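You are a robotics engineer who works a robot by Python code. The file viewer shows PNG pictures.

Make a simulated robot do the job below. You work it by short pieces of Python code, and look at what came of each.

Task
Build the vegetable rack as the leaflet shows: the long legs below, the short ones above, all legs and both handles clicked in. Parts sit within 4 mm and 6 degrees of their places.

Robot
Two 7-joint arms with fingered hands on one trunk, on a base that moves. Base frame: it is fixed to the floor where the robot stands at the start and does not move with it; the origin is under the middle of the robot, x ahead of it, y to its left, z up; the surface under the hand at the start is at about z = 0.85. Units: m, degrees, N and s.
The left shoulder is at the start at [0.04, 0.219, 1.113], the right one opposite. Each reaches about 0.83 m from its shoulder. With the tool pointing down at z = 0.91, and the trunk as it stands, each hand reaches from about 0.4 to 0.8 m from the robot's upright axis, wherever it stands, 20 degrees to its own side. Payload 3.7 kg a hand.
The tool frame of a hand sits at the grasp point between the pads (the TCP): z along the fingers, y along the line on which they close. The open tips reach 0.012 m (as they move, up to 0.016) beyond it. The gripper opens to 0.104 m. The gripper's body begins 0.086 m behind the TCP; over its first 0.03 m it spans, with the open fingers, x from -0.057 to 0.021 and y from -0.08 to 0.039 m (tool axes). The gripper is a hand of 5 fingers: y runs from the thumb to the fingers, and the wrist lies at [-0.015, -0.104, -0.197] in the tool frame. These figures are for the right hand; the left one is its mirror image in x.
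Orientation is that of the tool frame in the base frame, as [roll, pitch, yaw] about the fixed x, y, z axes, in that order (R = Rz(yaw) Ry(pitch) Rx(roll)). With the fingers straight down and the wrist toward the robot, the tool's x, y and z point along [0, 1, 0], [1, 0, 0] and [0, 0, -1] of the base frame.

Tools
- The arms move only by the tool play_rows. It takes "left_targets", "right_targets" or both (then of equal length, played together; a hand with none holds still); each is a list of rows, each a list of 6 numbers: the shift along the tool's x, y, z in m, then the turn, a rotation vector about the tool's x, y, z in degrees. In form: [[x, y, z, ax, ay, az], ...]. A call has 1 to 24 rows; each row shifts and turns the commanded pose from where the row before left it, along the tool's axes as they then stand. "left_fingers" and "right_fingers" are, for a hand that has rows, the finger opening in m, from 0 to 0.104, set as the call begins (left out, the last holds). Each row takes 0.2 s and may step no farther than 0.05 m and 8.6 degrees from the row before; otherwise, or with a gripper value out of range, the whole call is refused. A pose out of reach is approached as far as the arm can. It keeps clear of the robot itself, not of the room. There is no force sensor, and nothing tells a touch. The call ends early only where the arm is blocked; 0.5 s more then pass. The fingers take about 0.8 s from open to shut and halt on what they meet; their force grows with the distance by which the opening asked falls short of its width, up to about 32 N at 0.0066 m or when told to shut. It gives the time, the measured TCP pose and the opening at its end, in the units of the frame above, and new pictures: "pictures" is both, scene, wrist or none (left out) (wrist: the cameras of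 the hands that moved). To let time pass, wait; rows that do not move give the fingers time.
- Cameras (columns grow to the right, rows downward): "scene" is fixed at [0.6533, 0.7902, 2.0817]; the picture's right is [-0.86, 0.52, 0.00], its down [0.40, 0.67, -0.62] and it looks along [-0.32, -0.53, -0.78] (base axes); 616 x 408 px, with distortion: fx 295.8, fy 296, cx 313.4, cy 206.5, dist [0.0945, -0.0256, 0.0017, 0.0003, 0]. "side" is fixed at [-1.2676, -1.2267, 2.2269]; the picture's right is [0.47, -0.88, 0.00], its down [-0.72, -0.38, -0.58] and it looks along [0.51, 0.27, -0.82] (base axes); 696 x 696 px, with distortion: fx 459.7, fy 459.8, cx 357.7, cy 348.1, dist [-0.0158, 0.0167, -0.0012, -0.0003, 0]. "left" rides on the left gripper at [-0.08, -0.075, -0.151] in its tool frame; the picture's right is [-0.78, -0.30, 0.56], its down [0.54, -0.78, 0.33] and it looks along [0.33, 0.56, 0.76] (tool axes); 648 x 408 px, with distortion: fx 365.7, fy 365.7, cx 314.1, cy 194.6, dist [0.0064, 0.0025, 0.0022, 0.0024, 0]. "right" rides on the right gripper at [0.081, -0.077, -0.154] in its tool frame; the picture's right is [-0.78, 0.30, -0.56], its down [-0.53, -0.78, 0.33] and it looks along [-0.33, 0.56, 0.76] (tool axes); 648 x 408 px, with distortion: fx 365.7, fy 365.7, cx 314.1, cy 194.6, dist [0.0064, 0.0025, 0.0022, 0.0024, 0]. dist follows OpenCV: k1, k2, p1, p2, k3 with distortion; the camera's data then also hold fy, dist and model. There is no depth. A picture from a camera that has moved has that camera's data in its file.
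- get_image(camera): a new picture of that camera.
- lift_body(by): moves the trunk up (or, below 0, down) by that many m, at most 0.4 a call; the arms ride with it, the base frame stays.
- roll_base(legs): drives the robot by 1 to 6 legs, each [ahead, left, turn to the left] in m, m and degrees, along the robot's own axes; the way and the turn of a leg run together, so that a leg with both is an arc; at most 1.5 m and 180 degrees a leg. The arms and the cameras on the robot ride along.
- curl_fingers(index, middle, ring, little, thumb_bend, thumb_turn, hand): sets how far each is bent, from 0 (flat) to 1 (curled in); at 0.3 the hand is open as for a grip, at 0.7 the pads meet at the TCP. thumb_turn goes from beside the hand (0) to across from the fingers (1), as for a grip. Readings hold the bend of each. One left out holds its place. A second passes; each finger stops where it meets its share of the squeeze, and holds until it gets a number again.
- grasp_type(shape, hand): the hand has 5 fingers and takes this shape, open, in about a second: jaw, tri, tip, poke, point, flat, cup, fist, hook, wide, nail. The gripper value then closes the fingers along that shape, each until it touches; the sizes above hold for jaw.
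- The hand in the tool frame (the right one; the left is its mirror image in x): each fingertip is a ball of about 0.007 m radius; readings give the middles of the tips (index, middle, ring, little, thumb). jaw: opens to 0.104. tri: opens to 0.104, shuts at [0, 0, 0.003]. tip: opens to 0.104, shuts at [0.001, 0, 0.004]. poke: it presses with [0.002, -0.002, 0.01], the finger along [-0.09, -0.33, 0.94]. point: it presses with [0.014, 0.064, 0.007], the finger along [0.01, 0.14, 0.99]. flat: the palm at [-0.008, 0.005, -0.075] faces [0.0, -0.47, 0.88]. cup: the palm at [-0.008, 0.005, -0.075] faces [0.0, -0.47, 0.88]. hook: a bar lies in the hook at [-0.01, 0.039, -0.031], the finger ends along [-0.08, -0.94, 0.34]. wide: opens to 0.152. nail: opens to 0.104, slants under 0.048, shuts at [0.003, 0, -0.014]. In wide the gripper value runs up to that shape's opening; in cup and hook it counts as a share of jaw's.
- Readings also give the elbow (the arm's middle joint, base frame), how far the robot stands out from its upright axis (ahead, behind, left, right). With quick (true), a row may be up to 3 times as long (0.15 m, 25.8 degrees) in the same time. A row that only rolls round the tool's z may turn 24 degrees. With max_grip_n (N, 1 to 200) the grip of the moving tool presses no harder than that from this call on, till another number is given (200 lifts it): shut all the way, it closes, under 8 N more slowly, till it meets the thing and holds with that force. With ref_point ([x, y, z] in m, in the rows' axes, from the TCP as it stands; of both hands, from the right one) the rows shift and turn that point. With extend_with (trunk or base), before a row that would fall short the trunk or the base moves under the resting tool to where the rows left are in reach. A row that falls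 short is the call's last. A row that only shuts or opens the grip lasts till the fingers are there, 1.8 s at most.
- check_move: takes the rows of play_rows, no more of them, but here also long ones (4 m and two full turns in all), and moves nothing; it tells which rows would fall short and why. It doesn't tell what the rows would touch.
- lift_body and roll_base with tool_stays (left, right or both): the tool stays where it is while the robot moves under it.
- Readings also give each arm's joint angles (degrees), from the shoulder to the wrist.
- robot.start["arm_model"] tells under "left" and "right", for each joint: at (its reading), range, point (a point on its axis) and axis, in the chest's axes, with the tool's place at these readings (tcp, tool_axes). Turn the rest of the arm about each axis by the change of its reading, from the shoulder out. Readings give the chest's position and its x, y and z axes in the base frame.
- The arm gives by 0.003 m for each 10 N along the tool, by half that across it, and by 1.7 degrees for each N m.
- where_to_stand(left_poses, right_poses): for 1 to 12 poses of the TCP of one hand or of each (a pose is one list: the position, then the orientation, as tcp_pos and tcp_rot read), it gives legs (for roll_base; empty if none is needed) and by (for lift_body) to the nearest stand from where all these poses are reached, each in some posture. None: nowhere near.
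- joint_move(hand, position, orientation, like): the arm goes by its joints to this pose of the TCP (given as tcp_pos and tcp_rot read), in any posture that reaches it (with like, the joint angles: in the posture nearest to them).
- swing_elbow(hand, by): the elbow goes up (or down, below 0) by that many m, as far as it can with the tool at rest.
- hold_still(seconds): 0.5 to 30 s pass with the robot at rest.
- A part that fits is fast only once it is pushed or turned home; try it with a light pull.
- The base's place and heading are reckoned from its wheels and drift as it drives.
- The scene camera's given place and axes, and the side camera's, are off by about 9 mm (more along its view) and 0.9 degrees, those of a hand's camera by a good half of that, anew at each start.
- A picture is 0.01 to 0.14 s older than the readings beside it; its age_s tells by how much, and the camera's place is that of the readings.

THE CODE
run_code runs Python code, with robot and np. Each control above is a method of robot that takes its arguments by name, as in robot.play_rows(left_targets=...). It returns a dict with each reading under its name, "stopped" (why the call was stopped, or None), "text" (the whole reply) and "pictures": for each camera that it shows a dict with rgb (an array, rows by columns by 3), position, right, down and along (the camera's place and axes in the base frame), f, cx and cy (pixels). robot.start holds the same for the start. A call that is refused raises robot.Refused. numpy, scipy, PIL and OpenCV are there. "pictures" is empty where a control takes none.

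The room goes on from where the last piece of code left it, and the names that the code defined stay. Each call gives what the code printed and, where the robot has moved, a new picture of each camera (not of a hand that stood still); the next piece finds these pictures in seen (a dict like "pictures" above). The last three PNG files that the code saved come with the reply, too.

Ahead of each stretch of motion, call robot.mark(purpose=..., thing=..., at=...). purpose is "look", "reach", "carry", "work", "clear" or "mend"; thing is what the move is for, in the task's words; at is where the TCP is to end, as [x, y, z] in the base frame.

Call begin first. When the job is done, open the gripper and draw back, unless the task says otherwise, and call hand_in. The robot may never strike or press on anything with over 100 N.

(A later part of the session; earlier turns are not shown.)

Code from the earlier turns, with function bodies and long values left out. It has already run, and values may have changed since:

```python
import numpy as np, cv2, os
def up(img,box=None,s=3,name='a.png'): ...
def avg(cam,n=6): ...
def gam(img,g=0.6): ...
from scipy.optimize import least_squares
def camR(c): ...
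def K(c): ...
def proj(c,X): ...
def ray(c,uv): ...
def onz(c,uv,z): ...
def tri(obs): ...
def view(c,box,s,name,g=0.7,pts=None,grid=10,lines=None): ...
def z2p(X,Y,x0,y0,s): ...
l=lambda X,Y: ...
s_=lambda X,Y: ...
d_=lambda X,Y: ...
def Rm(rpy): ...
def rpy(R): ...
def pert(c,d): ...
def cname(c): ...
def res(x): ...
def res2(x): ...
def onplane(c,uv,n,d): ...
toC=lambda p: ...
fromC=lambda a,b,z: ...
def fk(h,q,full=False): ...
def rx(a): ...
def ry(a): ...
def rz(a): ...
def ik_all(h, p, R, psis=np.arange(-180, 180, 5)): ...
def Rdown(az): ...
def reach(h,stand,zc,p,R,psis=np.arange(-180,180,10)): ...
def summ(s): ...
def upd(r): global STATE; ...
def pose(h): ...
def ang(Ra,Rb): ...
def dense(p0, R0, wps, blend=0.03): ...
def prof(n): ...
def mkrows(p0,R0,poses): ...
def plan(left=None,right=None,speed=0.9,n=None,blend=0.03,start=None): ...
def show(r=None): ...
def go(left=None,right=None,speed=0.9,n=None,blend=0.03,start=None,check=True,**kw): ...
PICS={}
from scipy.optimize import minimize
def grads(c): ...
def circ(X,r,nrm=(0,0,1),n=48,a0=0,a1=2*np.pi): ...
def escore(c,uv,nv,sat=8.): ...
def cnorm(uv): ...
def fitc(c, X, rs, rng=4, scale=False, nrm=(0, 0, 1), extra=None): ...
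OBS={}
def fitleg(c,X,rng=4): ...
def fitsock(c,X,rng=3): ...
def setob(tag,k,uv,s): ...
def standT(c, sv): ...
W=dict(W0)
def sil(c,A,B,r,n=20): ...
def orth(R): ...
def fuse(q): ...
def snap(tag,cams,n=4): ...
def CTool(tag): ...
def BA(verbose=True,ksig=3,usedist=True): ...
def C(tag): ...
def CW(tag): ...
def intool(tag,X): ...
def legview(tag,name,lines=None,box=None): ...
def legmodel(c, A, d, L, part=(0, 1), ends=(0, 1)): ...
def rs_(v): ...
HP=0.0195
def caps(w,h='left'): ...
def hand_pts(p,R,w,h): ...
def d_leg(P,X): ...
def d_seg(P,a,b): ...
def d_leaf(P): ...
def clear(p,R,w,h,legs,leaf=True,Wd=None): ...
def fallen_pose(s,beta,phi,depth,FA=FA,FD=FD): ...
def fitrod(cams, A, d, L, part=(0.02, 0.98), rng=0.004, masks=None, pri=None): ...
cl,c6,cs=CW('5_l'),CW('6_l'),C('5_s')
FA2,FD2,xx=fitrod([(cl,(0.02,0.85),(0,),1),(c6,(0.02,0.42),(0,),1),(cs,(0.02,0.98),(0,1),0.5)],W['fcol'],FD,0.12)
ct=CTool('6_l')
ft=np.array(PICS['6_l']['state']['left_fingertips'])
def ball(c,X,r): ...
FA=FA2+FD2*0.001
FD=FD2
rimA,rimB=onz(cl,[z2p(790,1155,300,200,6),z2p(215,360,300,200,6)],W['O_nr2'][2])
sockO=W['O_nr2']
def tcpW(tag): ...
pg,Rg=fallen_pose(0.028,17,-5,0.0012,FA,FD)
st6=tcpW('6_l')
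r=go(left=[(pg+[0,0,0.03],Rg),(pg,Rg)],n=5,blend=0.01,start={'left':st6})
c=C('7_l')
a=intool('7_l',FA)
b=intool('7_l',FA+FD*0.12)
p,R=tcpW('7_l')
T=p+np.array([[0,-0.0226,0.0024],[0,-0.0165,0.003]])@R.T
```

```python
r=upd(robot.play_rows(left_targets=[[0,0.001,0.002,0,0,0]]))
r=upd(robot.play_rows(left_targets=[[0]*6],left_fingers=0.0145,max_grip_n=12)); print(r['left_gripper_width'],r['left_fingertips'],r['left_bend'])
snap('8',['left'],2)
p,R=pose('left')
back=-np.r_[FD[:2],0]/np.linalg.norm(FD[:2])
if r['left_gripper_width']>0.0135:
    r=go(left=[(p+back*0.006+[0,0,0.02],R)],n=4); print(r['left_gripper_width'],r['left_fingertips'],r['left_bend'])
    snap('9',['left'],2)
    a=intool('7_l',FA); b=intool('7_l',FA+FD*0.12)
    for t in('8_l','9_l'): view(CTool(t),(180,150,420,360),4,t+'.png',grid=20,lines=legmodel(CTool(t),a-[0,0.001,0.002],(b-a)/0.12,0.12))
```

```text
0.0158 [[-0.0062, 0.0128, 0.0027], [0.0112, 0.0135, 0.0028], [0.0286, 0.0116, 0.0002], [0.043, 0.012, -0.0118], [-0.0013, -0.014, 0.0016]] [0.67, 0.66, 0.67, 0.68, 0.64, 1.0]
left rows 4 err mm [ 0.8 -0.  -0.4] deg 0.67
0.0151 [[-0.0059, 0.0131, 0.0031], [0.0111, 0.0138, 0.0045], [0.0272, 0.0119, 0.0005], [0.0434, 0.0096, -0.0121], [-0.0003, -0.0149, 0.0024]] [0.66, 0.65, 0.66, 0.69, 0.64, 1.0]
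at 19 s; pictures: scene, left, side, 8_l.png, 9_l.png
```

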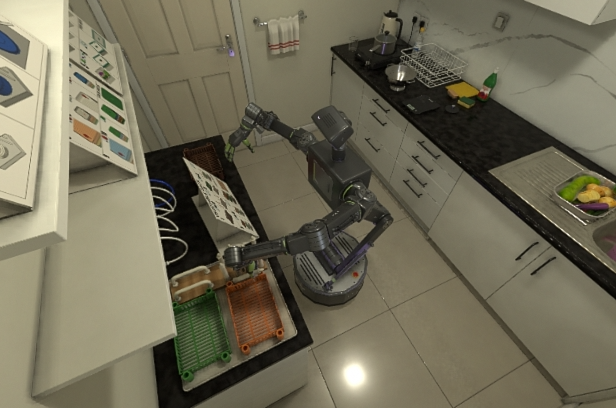

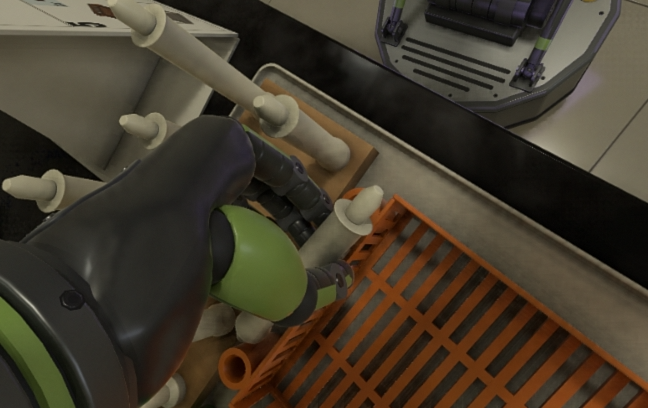

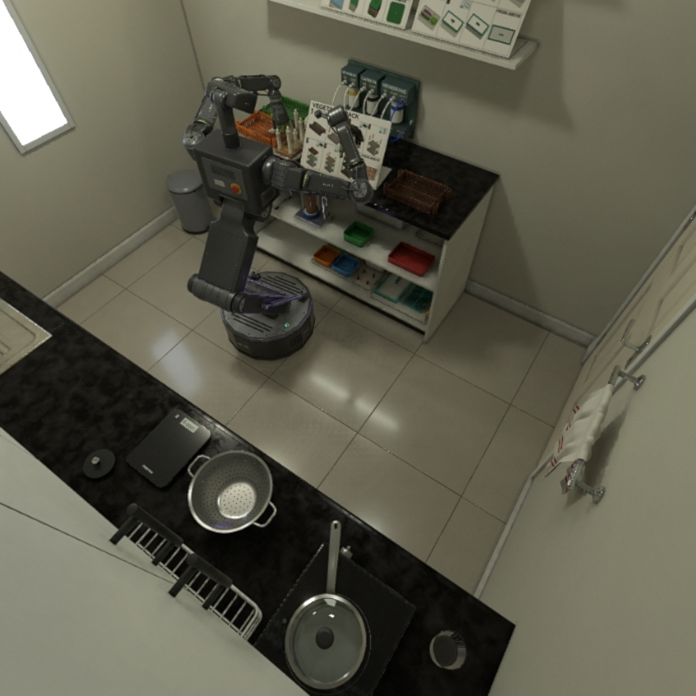

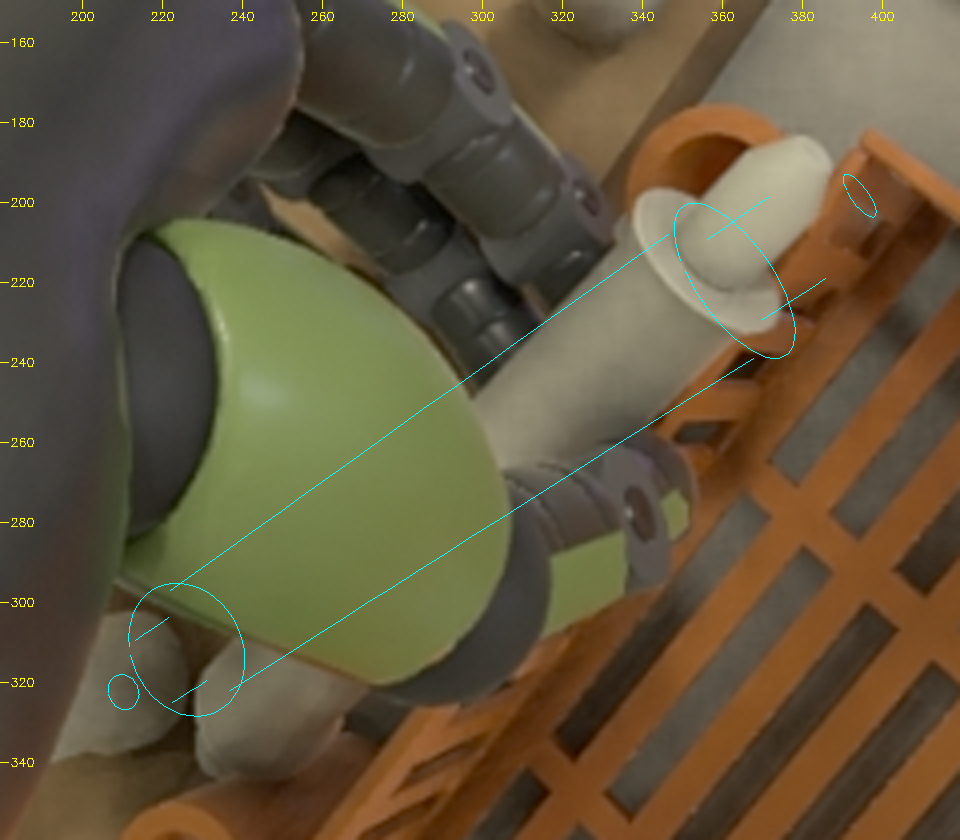

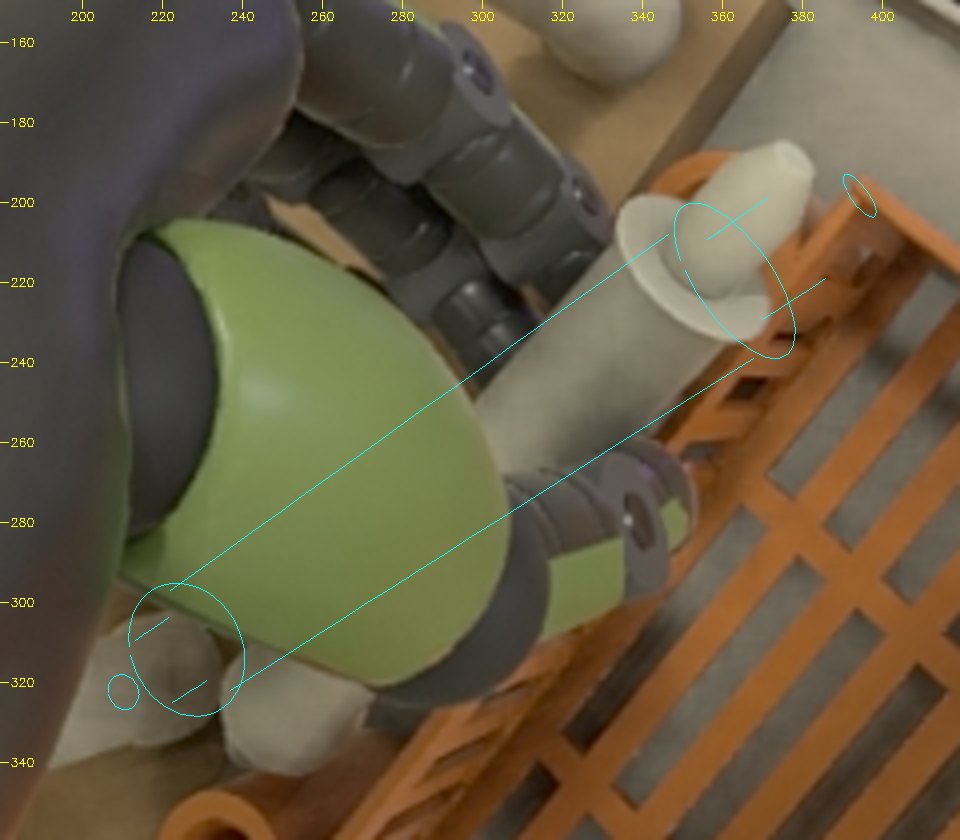

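```python
def fit_inhand(tag,A,d,L,segs,ends,grip=None,init=None,wg=0.02,maxfev=2500):
    c=CTool(tag); A=np.array(A,float); d=np.array(d,float); d/=np.linalg.norm(d)
    u=np.cross(d,[0.1,1,0.2]); u/=np.linalg.norm(u); v=np.cross(d,u)
    def par(x):
        a=A+(u*x[0]+v*x[1]+d*x[4])*0.001; b=A+d*L+(u*x[2]*2+v*x[3]*2+d*x[4])*0.001; e=(b-a)/np.linalg.norm(b-a); return a,e
    def model(a,e):
        out=[]
        for s0,s1 in segs: out+=[(l_,1.) for l_ in sil(c,a+e*s0,a+e*s1,0.0094)]
        if 0 in ends: out+=[(proj(c,circ(a,0.0112,e)),1.5),(proj(c,circ(a-e*HP,0.003,e)),.5)]+[(l_,.3) for l_ in sil(c,a-e*0.003,a-e*0.010,0.0056,6)]
        if 1 in ends:
            U=proj(c,circ(a+e*L,0.0112,e)); dirn=proj(c,a+e*L)[0]-proj(c,a)[0]; m=(U-U.mean(0))@dirn>-0.2*np.linalg.norm(dirn)*np.linalg.norm(U[0]-U.mean(0))
            out.append(((U,m),1.5))
        return out
    def sc(x):
        a,e=par(x); s=0
        for l_,w_ in model(a,e):
            if isinstance(l_,tuple): s+=w_*escore(c,l_[0][l_[1]],cnorm(l_[0])[l_[1]]).mean()
            else: s+=w_*escore(c,l_,cnorm(l_) if len(l_)==48 else cnorm(l_)[2]).mean()
        if grip is not None: s-=wg*(grip(a,e)*1000)**2
        return -s
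    x0=np.zeros(5)
    if init is not None:
        x0=least_squares(lambda x:np.r_[np.concatenate([proj(c,par(x)[0]+par(x)[1]*s_)[0]-uv for s_,uv in init]),[grip(*par(x))*1000] if grip else [],x*0.01],x0).x
    for k in range(2):
        x0=minimize(sc,x0,method='Nelder-Mead',options=dict(initial_simplex=x0+np.vstack([np.zeros(5),np.eye(5)*0.7]),xatol=0.02,fatol=1e-4,maxfev=maxfev)).x
    a,e=par(x0)
    return a,e,-sc(x0),[l_[0] if isinstance(l_,tuple) else l_ for l_,w_ in model(a,e)]
gy=lambda a,e:(a+e*(0.002-a[0])/e[0])[1]-0.0
for t,i in(('8_l',[(0,(708,262)),(-HP,(812,153)),(0.12,(255,722))]),('9_l',[(0,(693,268)),(-HP,(792,155)),(0.12,(277,722))])):
    A_,e_,s_c,ln=fit_inhand(t,a,(b-a),0.12,[(0.008,0.028)],(0,1),gy,[(s,z2p(*uv,180,150,4)) for s,uv in i])
    print(t,A_,e_,s_c,'at x=0',A_+e_*(-A_[0]/e_[0]),'far',A_+e_*0.12)
    p,R=PICS[t]['tcp']; print('  world far collar',toC(p+R@(A_+e_*0.12)),'dir',toC(R@e_))
    view(CTool(t),(180,150,420,360),4,t+'.png',grid=20,lines=ln)
```

```text
8_l [-0.0281  0.0002 -0.0108] [ 0.9541 -0.0604  0.2933] 11.248974816742667 at x=0 [ 0.     -0.0016 -0.0021] far [ 0.0864 -0.0071  0.0244]
  world far collar [0.6184 0.2184 0.8798] dir [ 0.9068 -0.2483 -0.3408]
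9_l [-0.0266 -0.0005 -0.0122] [ 0.9352 -0.0473  0.351 ] 11.474495744781235 at x=0 [ 0.     -0.0019 -0.0022] far [ 0.0856 -0.0062  0.0299]
  world far collar [0.6128 0.2232 0.8923] dir [ 0.8872 -0.2265 -0.4018]
at 19 s; pictures: 8_l.png, 9_l.png
```

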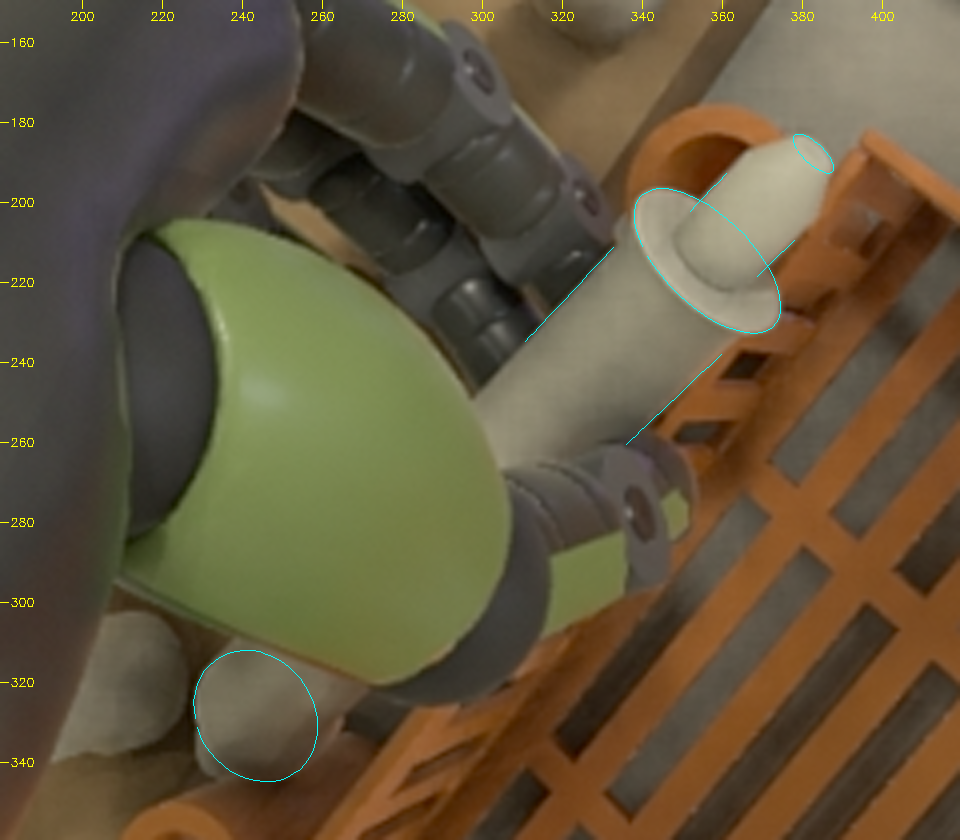

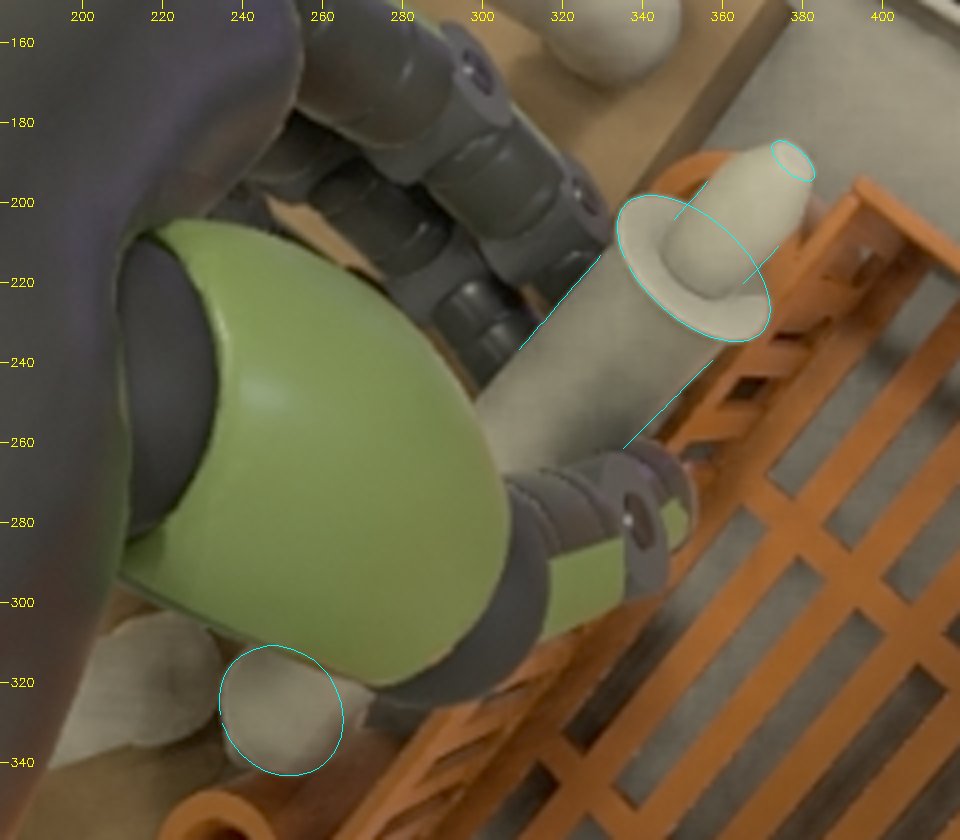

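```python
snap('10',['left'],2)
A9,e9=A_,e_
A_,e_,s_c,ln=fit_inhand('10_l',A9,e9,0.12,[(0.008,0.028)],(0,1),gy); print(A_,e_,s_c,A_+e_*0.12)
print(np.abs(PICS['10_l']['rgbf']-PICS['9_l']['rgbf'])[180:340,230:390].mean())
def upright(e,az):
    # tool orientation that points the tool-frame direction e straight down, tool y toward azimuth az
    e=np.array(e)/np.linalg.norm(e); y=np.array([0,1.,0]); y=y-(y@e)*e; y/=np.linalg.norm(y)
    return Rdown(az)@np.c_[np.cross(y,e),y,e].T
p,R=pose('left')
for az in(-30,0,30,60):
    Ru=upright(e_,az); print(az,ang(R,Ru),Ru[:,2].round(2),summ(reach('left',(0,0,0),1.113,fromC(0.43,0.33,1.15),Ru)))
    for k,X in(('nl',(0.51,-0.44,1.0)),('fl',(0.64,-0.44,1.0))): print('   ',k,summ(reach('left',(0,-0.6,0),1.113,X,Ru)))
```

```text
[-0.0266 -0.0005 -0.0123] [ 0.9351 -0.0472  0.3511] 11.497035980313495 [ 0.0856 -0.0062  0.0299]
1.5191536
-30 115.14731812782404 [-0.45 -0.82 -0.35] psi50 m25 q[ 66  57 -30  72 135 -90  18]
    nl psi50 m40 q[ 50  42 -30  77 122 -75   9]
    fl none
0 138.84592635212752 [ 0.02 -0.94 -0.35] psi40 m42 q[ 36  59   6 102 107 -71  47]
    nl psi20 m36 q[ 25  25   6 108  76 -72  41]
    fl psi50 m61 q[ 54  38 -35  73 103 -48  26]
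30 163.58411223186397 [ 0.48 -0.8  -0.35] psi10 m16 q[ 37  33  23 128  60 -94  75]
    nl psi-10 m14 q[ 19  -5  15 130  29 -81  50]
    fl psi30 m44 q[ 35  26 -15 100  36 -51  77]
60 171.32131667590593 [ 0.82 -0.45 -0.35] psi-30 m1 q[  53  -14   25  143  -11 -112   45]
    nl psi-10 m8 q[ 11 -12  -8 136 -22 -72  77]
    fl psi30 m36 q[ 36  18 -27 108 -12 -71 114]
at 19 s; pictures: none, as the robot has not moved
```

```python
EL=e_.copy(); AL=A_.copy()
EG={'left':np.array([0.94,-0.04,0.34]),'right':np.array([-0.94,-0.04,0.34])}
PG=np.array([0,-0.001,-0.002])
def leggrasp(h,tip,psi,drop=0.028):
    R=upright(EG[h],psi-6.4); return np.array(tip)-[0,0,HP+drop]-R@PG,R
for psi in(-40,-50,-60):
    p,R=leggrasp('right',W['A1'],psi); print(psi,summ(reach('right',(0,0,0),1.113,p,R)),clear(p,R,0.04,'right',['A2','B1']),clear(p-0.06*R[:,2],R,0.04,'right',['A1','A2','B1']))
pA1,RA1=leggrasp('right',W['A1'],-50)
p,R=pose('left'); Ru=upright(EL,25-6.4)
wl=[(p+fromC(-0.01,0.025,0.09),R),(fromC(0.50,0.30,1.17),Ru)]
pr,Rr_=pose('right')
wr=[(pA1-0.06*RA1[:,2],RA1)]
rows,path=plan(left=wl,right=wr); print(len(rows['left_targets']))
for (p,R),(q,Q) in list(zip(path['left'],path['right']))[::2]:
    tipL=p+R@(AL+EL*0.14); Pl=hand_pts(p,R,0.015,'left'); Pr=hand_pts(q,Q,0.04,'right')
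    dd=(np.linalg.norm(Pl[1][:,None]-Pr[1][None],axis=2)-Pl[2][:,None]-Pr[2][None]).min()
    print(toC(p).round(3),'tip',toC(tipL).round(3),clear(p,R,0.015,'left',['B1','B3','B4'],False),'|',clear(q,Q,0.06,'right',['A1']),'hands %.3f'%dd,summ(reach('left',(0,0,0),1.113,p,R)))
print(robot.check_move(**{k:v[:24] for k,v in rows.items()})['text'][:600])
```

```text
-40 psi30 m27 q[ 32   4 -57 117 -31 -84 126] {'A2': '12i', 'B1': '33t', 'leaf': '7l'} {'A1': '38i', 'A2': '70i', 'B1': '90t', 'leaf': '30r'}
-50 psi30 m21 q[ 34  -1 -61 112 141  94 -49] {'A2': '16i', 'B1': '29t', 'leaf': '14l'} {'A1': '38i', 'A2': '75i', 'B1': '84t', 'leaf': '41r'}
-60 psi20 m12 q[ 29 -11 -58 105 -53 -97 129] {'A2': '20i', 'B1': '26t', 'leaf': '23l'} {'A1': '38i', 'A2': '80i', 'B1': '77t', 'leaf': '52r'}
24
[0.53  0.247 0.941] tip [0.63  0.223 0.899] {'B1': '10i', 'B3': '10l', 'B4': '53pl'} | {'A1': '403i', 'leaf': '160i'} hands 0.475 psi120 m25 q[ 107   20 -122   51  139  -88  -96]
[0.522 0.266 1.011] tip [0.622 0.243 0.969] {'B1': '60i', 'B3': '56l', 'B4': '78l'} | {'A1': '373i', 'leaf': '150i'} hands 0.456 psi120 m19 q[ 114   21 -123   48  142  -96  -97]
[0.519 0.271 1.032] tip [0.619 0.263 0.985] {'B1': '78i', 'B3': '77l', 'B4': '86l'} | {'A1': '340i', 'leaf': '138i'} hands 0.437 psi120 m16 q[ 114   22 -124   42  -29   99   90]
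[0.517 0.274 1.048] tip [0.613 0.282 0.993] {'B1': '91i', 'B3': '95r', 'B4': '97l'} | {'A1': '307i', 'leaf': '126i'} hands 0.422 psi120 m16 q[ 113   25 -125   39  -21   99   99]
[0.515 0.277 1.063] tip [0.604 0.298 0.999] {'B1': '105i', 'B3': '110r', 'B4': '113l'} | {'A1': '274i', 'leaf': '115i'} hands 0.401 psi120 m20 q[ 115   29 -127   42  -12   94  109]
[0.513 0.281 1.078] tip [0.591 0.31  1.005] {'B1': '122i', 'B3': '126r', 'B4': '130l'} | {'A1': '239t', 'leaf': '103m'} hands 0.383 psi110 m28 q[ 114   38 -119   49  -14   87  122]
[0.511 0.284 1.093] tip [0.576 0.319 1.01 ] {'B1': '138i', 'B3': '141r', 'B4': '144r'} | {'A1': '202t', 'leaf': '91m'} hands 0.357 psi100 m36 q[ 112   46 -109   58  -18   78  136]
[0.509 0.287 1.108] tip [0.559 0.324 1.017] {'B1': '153t', 'B3': '157r', 'B4': '158r'} | {'A1': '164t', 'leaf': '80m'} hands 0.332 psi60 m36 q[ 81  51 -51  68 127 -79 -13]
[0.507 0.29  1.123] tip [0.542 0.324 1.024] {'B1': '165t', 'B3': '172r', 'B4': '172r'} | {'A1': '128t', 'leaf': '68m'} hands 0.310 psi50 m42 q[ 68  52 -33  79 116 -73   6]
[0.504 0.293 1.139] tip [0.525 0.32  1.033] {'B1': '178t', 'B3': '186r', 'B4': '186r'} | {'A1': '94t', 'leaf': '56m'} hands 0.285 psi50 m51 q[ 60  56 -26  90 109 -64  25]
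[0.502 0.297 1.154] tip [0.51  0.312 1.044] {'B1': '192r', 'B3': '200r', 'B4': '199r'} | {'A1': '64t', 'leaf': '43r'} hands 0.265 psi40 m44 q[ 50  52 -10 100  91 -65  49]
[0.5   0.299 1.167] tip [0.499 0.303 1.057] {'B1': '202r', 'B3': '212r', 'B4': '211r'} | {'A1': '47t', 'leaf': '33r'} hands 0.253 psi30 m36 q[ 47  45   0 108  74 -73  68]
right hand would fall short: row 9, 10, 11, 12, 13, 14, 15, 16, 17, 18, 19, 20, 21, 22, 23, 24 (row 9: joint 4 at its end (1 is at the shoulder); short by 0.019 m and 4.0 degrees; another posture of the arm reaches the last pose; with extend_with the robot looks for a place from which the rows are in reach)
left fingertips at the last pose, as now bent (base frame): [[0.542, 0.241, 1.174], [0.542, 0.247, 1.158], [0.538, 0.255, 1.143], [0.531, 0.271, 1.134], [0.514, 0.236, 1.168]]
right fingertips at the last pose, as now bent (base frame): [[0.487, -0.009, 0.99], [0.484, -0.013, 0.974], [0.477
at 19 s; pictures: scene, side
```

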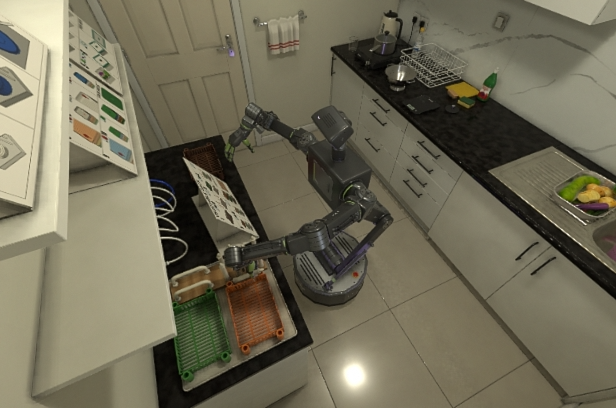

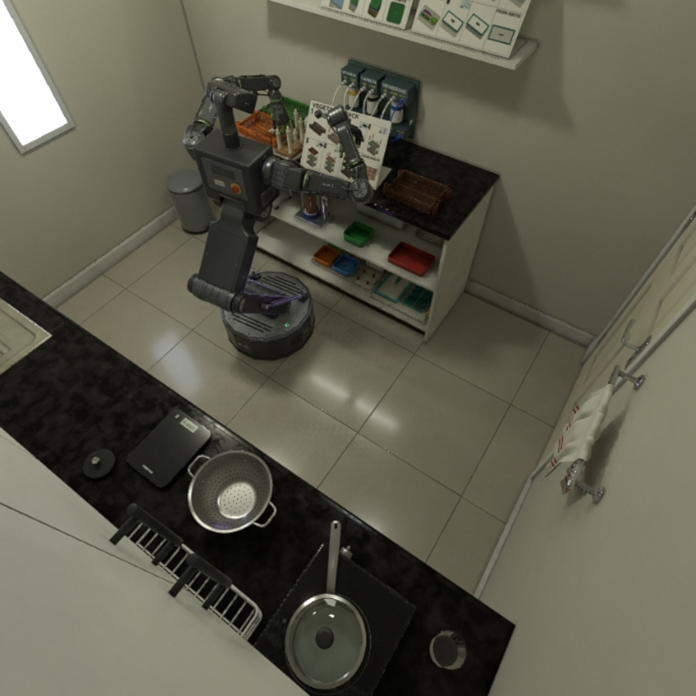

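```python
p,R=pose('left'); Ru=upright(EL,30-6.4)
wl=[(p+fromC(-0.01,0.025,0.08),R),(fromC(0.56,0.27,1.16),Ru)]
robot.mark(purpose='carry',thing='long leg',at=[float(a) for a in wl[-1][0]])
rows,path=plan(left=wl,speed=0.95); print(len(rows['left_targets']))
for (p,R) in path['left'][::3]:
    tipL=p+R@(AL+EL*0.14); print(toC(p).round(3),'tip',toC(tipL).round(3),'to B4 %.3f'%d_leg(tipL[None],W['B4'])[0],summ(reach('left',(0,0,0),1.113,p,R)))
print(robot.check_move(**rows)['text'][:300])
# the room to the left and behind
print('bin',toC(onz(C('0_sd'),[[187,182],[205,180]],0.45)),'left wall foot',toC(onz(C('0_sd'),[[100,262],[160,225]],0.0)),'right wall foot',toC(onz(C('0_sd'),[[580,350],[490,570]],0.0)),'rear counter',toC(onz(C('0_sd'),[[0,272],[515,625]],0.9)))
```

```text
23
[0.529 0.248 0.944] tip [0.629 0.224 0.902] to B4 0.025 psi120 m25 q[ 108   20 -122   51  139  -89  -96]
[0.524 0.268 1.017] tip [0.625 0.255 0.972] to B4 0.057 psi120 m17 q[ 113   21 -123   43  -33   98   87]
[0.53  0.268 1.041] tip [0.625 0.28  0.985] to B4 0.080 psi120 m17 q[ 111   24 -125   35  -18   98  101]
[0.536 0.269 1.065] tip [0.617 0.298 0.995] to B4 0.099 psi110 m27 q[ 110   33 -116   42  -16   88  120]
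[0.542 0.269 1.088] tip [0.602 0.307 1.003] to B4 0.112 psi60 m33 q[ 84  42 -55  57 124 -82 -24]
[0.548 0.269 1.112] tip [0.584 0.305 1.013] to B4 0.118 psi50 m46 q[ 70  47 -36  75 111 -69   5]
[0.554 0.27  1.136] tip [0.568 0.292 1.028] to B4 0.119 psi50 m53 q[ 61  51 -29  91  94 -55  40]
[0.559 0.27  1.157] tip [0.558 0.274 1.046] to B4 0.117 psi30 m40 q[ 52  37  -9 104  60 -70  72]
every row is in reach
left fingertips at the last pose, as now bent (base frame): [[0.599, 0.205, 1.164], [0.598, 0.212, 1.148], [0.593, 0.219, 1.133], [0.585, 0.234, 1.124], [0.572, 0.198, 1.158]]
bin [[0.3659 0.913  0.45  ]
 [0.4444 0.8344 0.45  ]] left wall foot [[-0.2157  1.329   0.    ]
 [ 0.2726  1.2792  0.    ]] right wall foot [[ 0.9009 -1.6095  0.    ]
 [-0.4943 -1.666   0.    ]] rear counter [[-0.8404  0.5192  0.9   ]
 [-0.8292 -1.6478  0.9   ]]
at 19 s; pictures: scene, side
```

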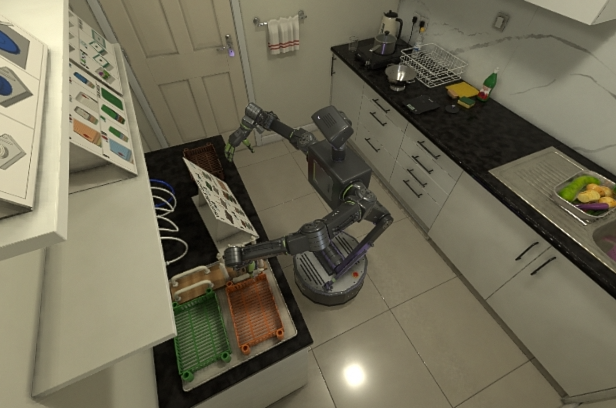

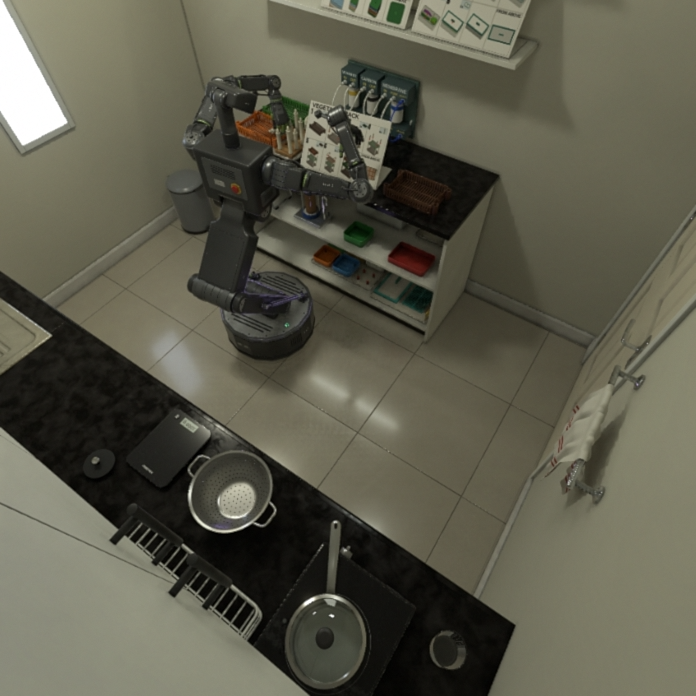

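```python
r=go(left=wl,speed=0.95); show(); print(r['left_fingertips'])
snap('11',['left','scene'])
A_,e_,s_c,ln=fit_inhand('11_l',AL,EL,0.12,[(0.008,0.028)],(0,1),gy); print(A_,e_,s_c,A_+e_*0.12)
view(CTool('11_l'),(180,150,420,360),4,'l.png',grid=20,lines=ln)
p,R=PICS['11_l']['tcp']; cs=C('11_s'); u=proj(cs,p)[0].astype(int)
view(cs,(u[0]-40,u[1]-35,u[0]+50,u[1]+45),10,'s.png',lines=legmodel(cs,p+R@A_,R@e_,0.12))
```

```text
left rows 23 err mm [-2.6 -1.  -1.1] deg 0.20
t=24.6 stopped: None base [-0.0016, -0.006, 0.0] chest [0.0014, 0.0006, 1.1122]
  left [0.584, 0.2049, 1.1589] [171.8, 69.3, 105.9] w 0.0164 q [126.6, 65.4, -117.5, 106.1, 74.2, -19.4, 107.6] el [0.1646, 0.5012, 1.1931]
  right [0.3535, -0.3407, 1.0907] [-179.8, -0.1, 90.0] w 0.1034 q [60.6, 76.8, -13.6, 127.6, -93.3, 105.7, -138.6] el [0.117, -0.5276, 1.0872]
[[-0.0063, 0.0134, 0.0034], [0.0111, 0.0138, 0.0045], [0.0281, 0.0146, 0.0002], [0.0425, 0.0173, -0.0121], [-0.0002, -0.0155, 0.003]]
[-0.0211  0.0031 -0.0029] [ 0.9403 -0.0431  0.3376] 5.009632788165076 [ 0.0917 -0.002   0.0377]
at 25 s; pictures: scene, left, side, l.png, s.png
```

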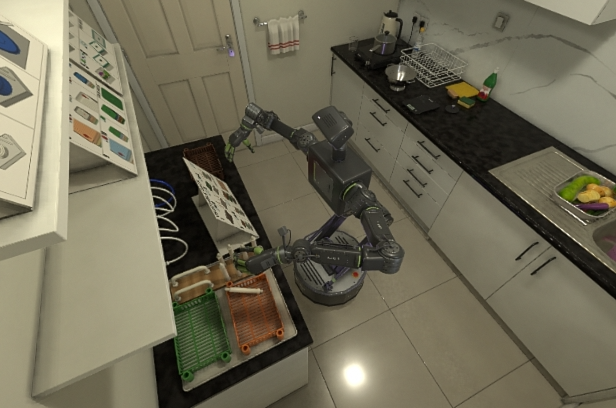

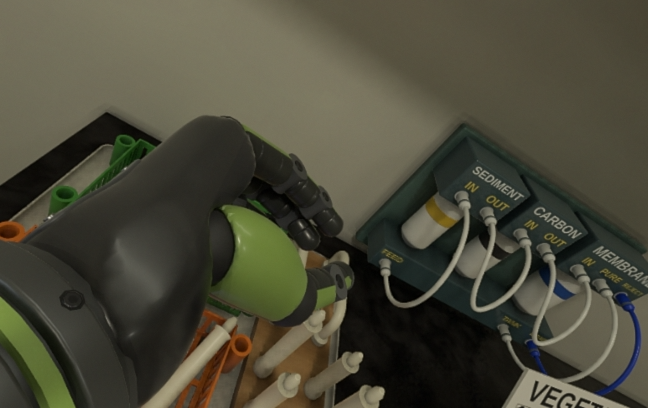

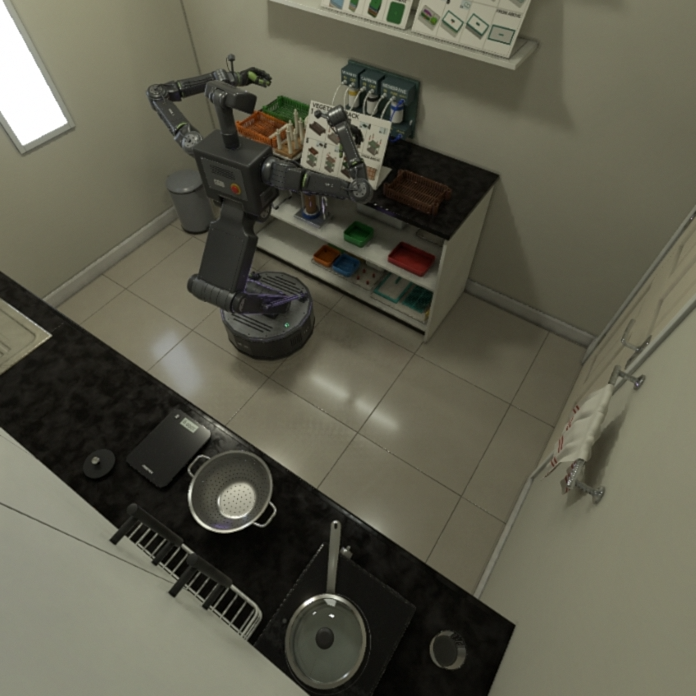

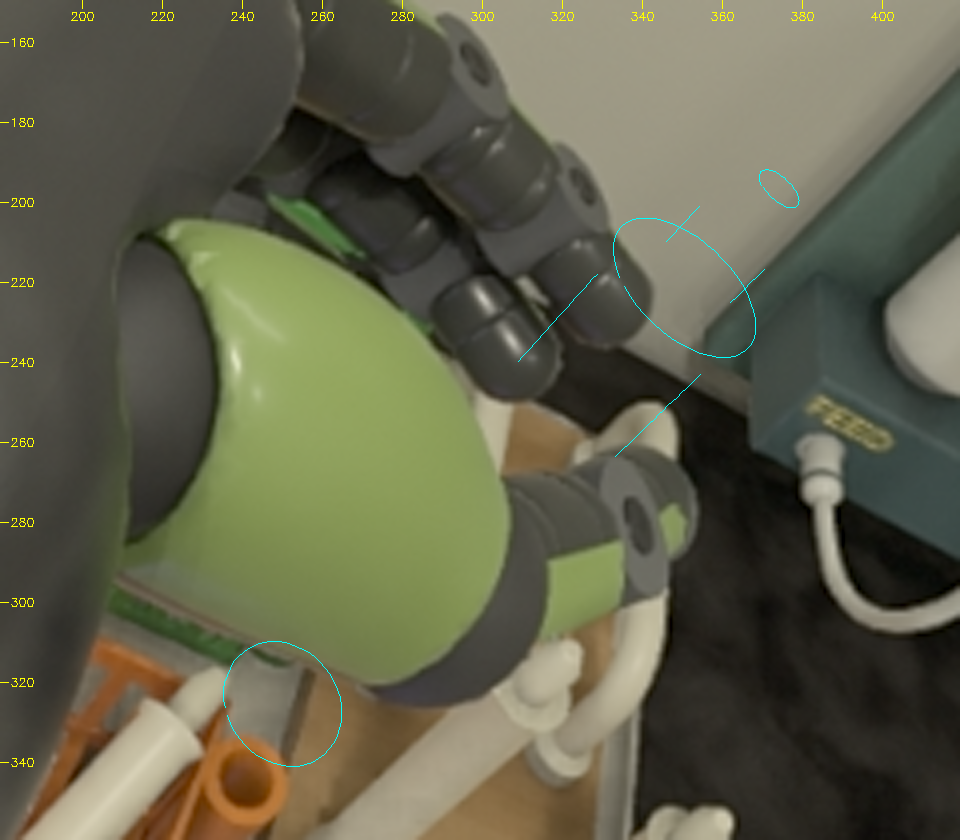

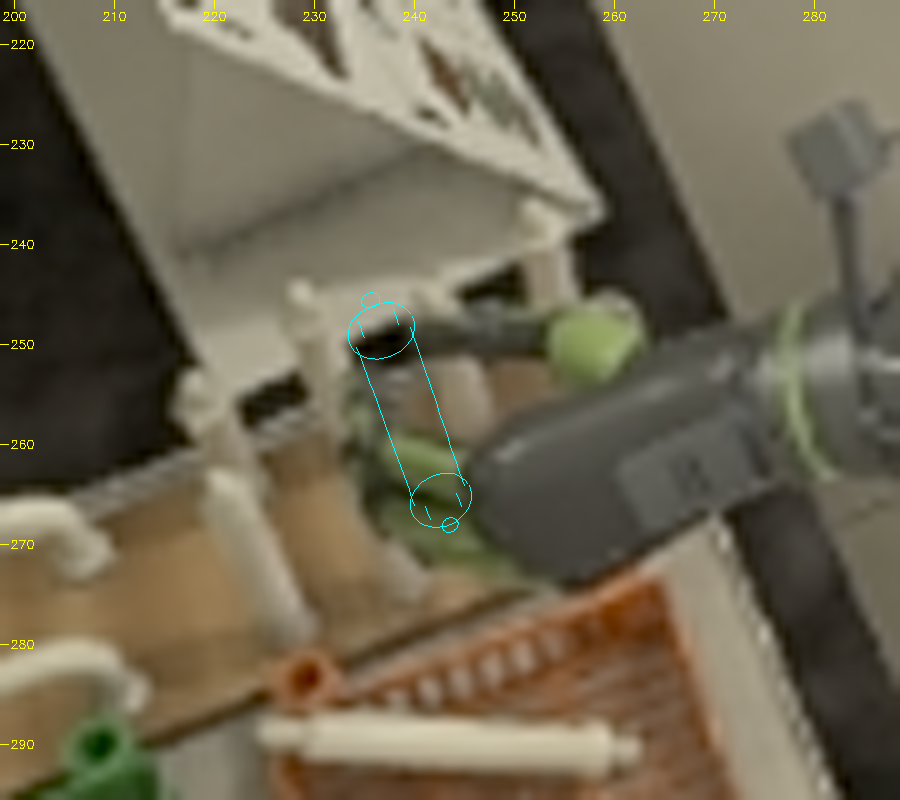

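```python
snap('11',['side'])
c=C('11_l'); lines=[]
for k in ['A3','A4','B3','B4']:
    f=fitleg(c,W[k],5); lines+=f['lines']; print(k,f['d'].round(1),round(f['score'],2))
f=fitsock(c,W['O_fr2'],8); lines+=f['lines']; print(f['d'])
view(c,(120,280,420,408),4,'l11.png',grid=20,lines=lines)
tgt=W['B4']+[0,0,0.04]; Rg=Rdown(-20)
robot.mark(purpose='reach',thing='long leg',at=[float(a) for a in W['B4']-[0,0,0.04]])
r=upd(robot.grasp_type(shape='tri',hand='left')); print(r['left_fingertips'],r['left_bend'],r['left_gripper_width'])
rows,path=plan(left=[(tgt+[0,0,0.04],Rg),(tgt,Rg)])
print(robot.check_move(**rows)['text'][:200])
for p,R in path['left'][::3]: print(toC(p),clear(p,R,0.08,'left',['A3','B4']))
```

```text
A3 [ 5. -2.] 1.68
A4 [ 4.4 -1.3] 2.16
B3 [ 5.  -0.4] 1.61
B4 [ 3.2 -1. ] 1.32
[7.0074 0.7135]
[[-0.0091, 0.0576, 0.0028], [0.0099, 0.0552, 0.005], [0.0252, -0.0072, -0.0535], [0.0362, -0.0093, -0.0581], [-0.0003, -0.0572, 0.0021]] [0.31, 0.33, 0.94, 0.94, 0.34, 0.98] 0.0972
every row is in reach
left fingertips at the last pose, as now bent (base frame): [[0.705, 0.09, 1.047], [0.711, 0.107, 1.046], [0.655, 0.144, 1.104], [0.659, 0.156, 1.109], [0.6, 0.138, 1.048]]
[0.5603 0.2666 1.1563] {'A3': '187t', 'B4': '161r', 'leaf': '201t'}
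[0.5814 0.2454 1.138 ] {'A3': '158t', 'B4': '135r', 'leaf': '181t'}
[0.6045 0.2224 1.1179] {'A3': '131t', 'B4': '107m', 'leaf': '163t'}
[0.6275 0.1994 1.0978] {'A3': '108t', 'B4': '86m', 'leaf': '147t'}
[0.6368 0.19   1.0497] {'A3': '77t', 'B4': '50t', 'leaf': '105cam'}
at 26 s; pictures: scene, left, side, l11.png
```

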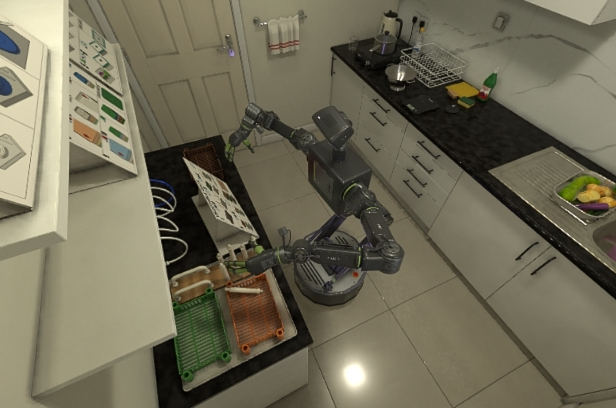

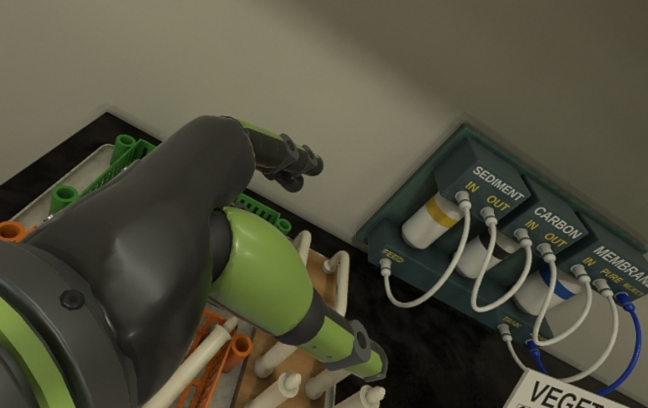

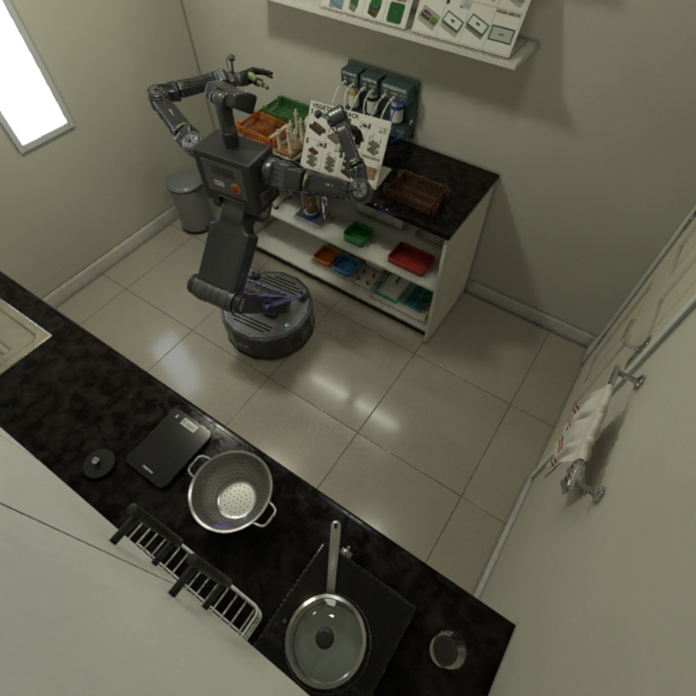

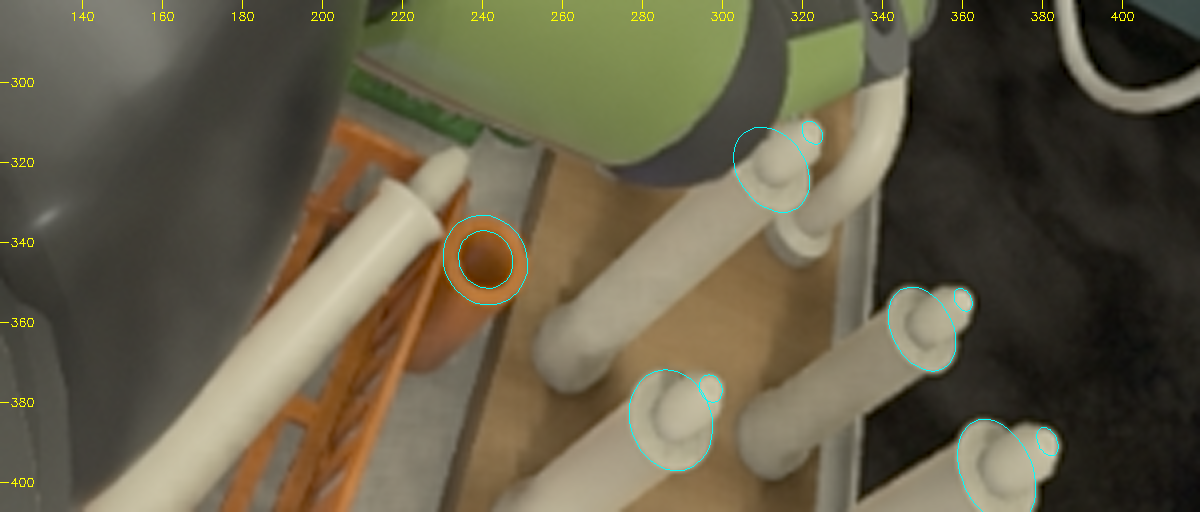

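```python
c=C('11_l')
for k in ['A3','A4','B3','B4']:
    f=fitleg(c,W[k],6); setob('11_l',k,f['uv'],0.3 if k!='B4' else 0.6)
o=BA(ksig=5)
print(W['B4'],W['A1'],W['hole'])
tgt=W['B4']+[0,0,0.035]
r=go(left=[(tgt+[0,0,0.045],Rg),(tgt,Rg)],left_fingers=0.042); show(); print(r['left_fingertips'],r['left_bend'])
snap('12',['left','scene'])
c=C('12_l'); lines=[]
for k in ['A3','A4','B3','B4','A2']:
    f=fitleg(c,W[k],5); lines+=f['lines']; print(k,f['d'].round(1),round(f['score'],2)); OBS['12_l',k]=f
view(c,(200,100,648,408),3,'l.png',grid=20,lines=lines)
```

```text
left [ -5.1   4.5 -15.6] [-0.21 -0.44 -0.25] +- [0.8 0.7 0.9] [0.1  0.14 0.18]
right [ 0.2 -1.1 -9.8] [ 0.06  0.1  -0.06] +- [2.2 2.2 3.4] [0.31 0.31 0.36]
0_l 18 rms 0.24 worst B4 [-0.2  0.7] pose noise [-0.4 -0.2  0. ] [ 0.01 -0.    0.01]
0_r 3 rms 0.12 worst leafTR [ 0.1 -0.2] pose noise [-0.   0.   0.1] [-0. -0.  0.]
1_l 9 rms 0.15 worst B3 [0.4 0.1] pose noise [ 0.4 -0.2 -0.2] [-0.03  0.03  0.01]
2_l 5 rms 0.15 worst A3 [-0.3  0. ] pose noise [-0.1  0.1  0.1] [-0.05 -0.07  0.02]
5_l 10 rms 0.09 worst O_fr2 [0.2 0.1] pose noise [-0.   0.  -0.1] [-0.01  0.03  0.  ]
6_l 6 rms 0.12 worst O_nr2 [-0.3  0. ] pose noise [0.  0.2 0.5] [ 0.   -0.04  0.02]
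7_l 3 rms 0.12 worst O_fr2 [-0.1 -0.2] pose noise [ 0.1 -0.1 -0.3] [ 0.    0.01 -0.02]
11_l 4 rms 0.32 worst B3 [ 0.1 -0.6] pose noise [-0.   0.2 -0.2] [ 0.08  0.   -0.04]
[0.6535 0.1181 1.0129] [0.4967 0.066  1.0131] [0.5541 0.13   0.8733]
left rows 14 err mm [0.7 0.  1. ] deg 0.22
t=29.1 stopped: None base [-0.0016, -0.006, 0.0] chest [0.0017, -0.0003, 1.1098]
  left [0.6542, 0.1181, 1.0489] [180.0, -0.1, 70.2] w 0.0423 q [117.1, 22.9, -114.3, 64.1, 106.0, -54.5, 19.6] el [0.3083, 0.3246, 1.2372]
  right [0.3554, -0.3407, 1.0903] [-179.8, -0.1, 90.0] w 0.1034 q [62.1, 76.6, -14.4, 127.3, -93.0, 106.2, -138.5] el [0.1193, -0.5271, 1.0902]
[[-0.0092, 0.0283, 0.0039], [0.0089, 0.0288, 0.0039], [0.0249, -0.0074, -0.0549], [0.0359, -0.0079, -0.0622], [-0.0004, -0.0293, 0.0035]] [0.54, 0.54, 0.95, 0.96, 0.53, 1.0]
A3 [1.2 0.4] 1.53
A4 [ 0.6 -0.1] 1.92
B3 [1.8 1.2] 1.53
B4 [-0.4  1.4] 1.59
A2 [1.6 0.1] 1.94
at 29 s; pictures: scene, left, side, l.png
```

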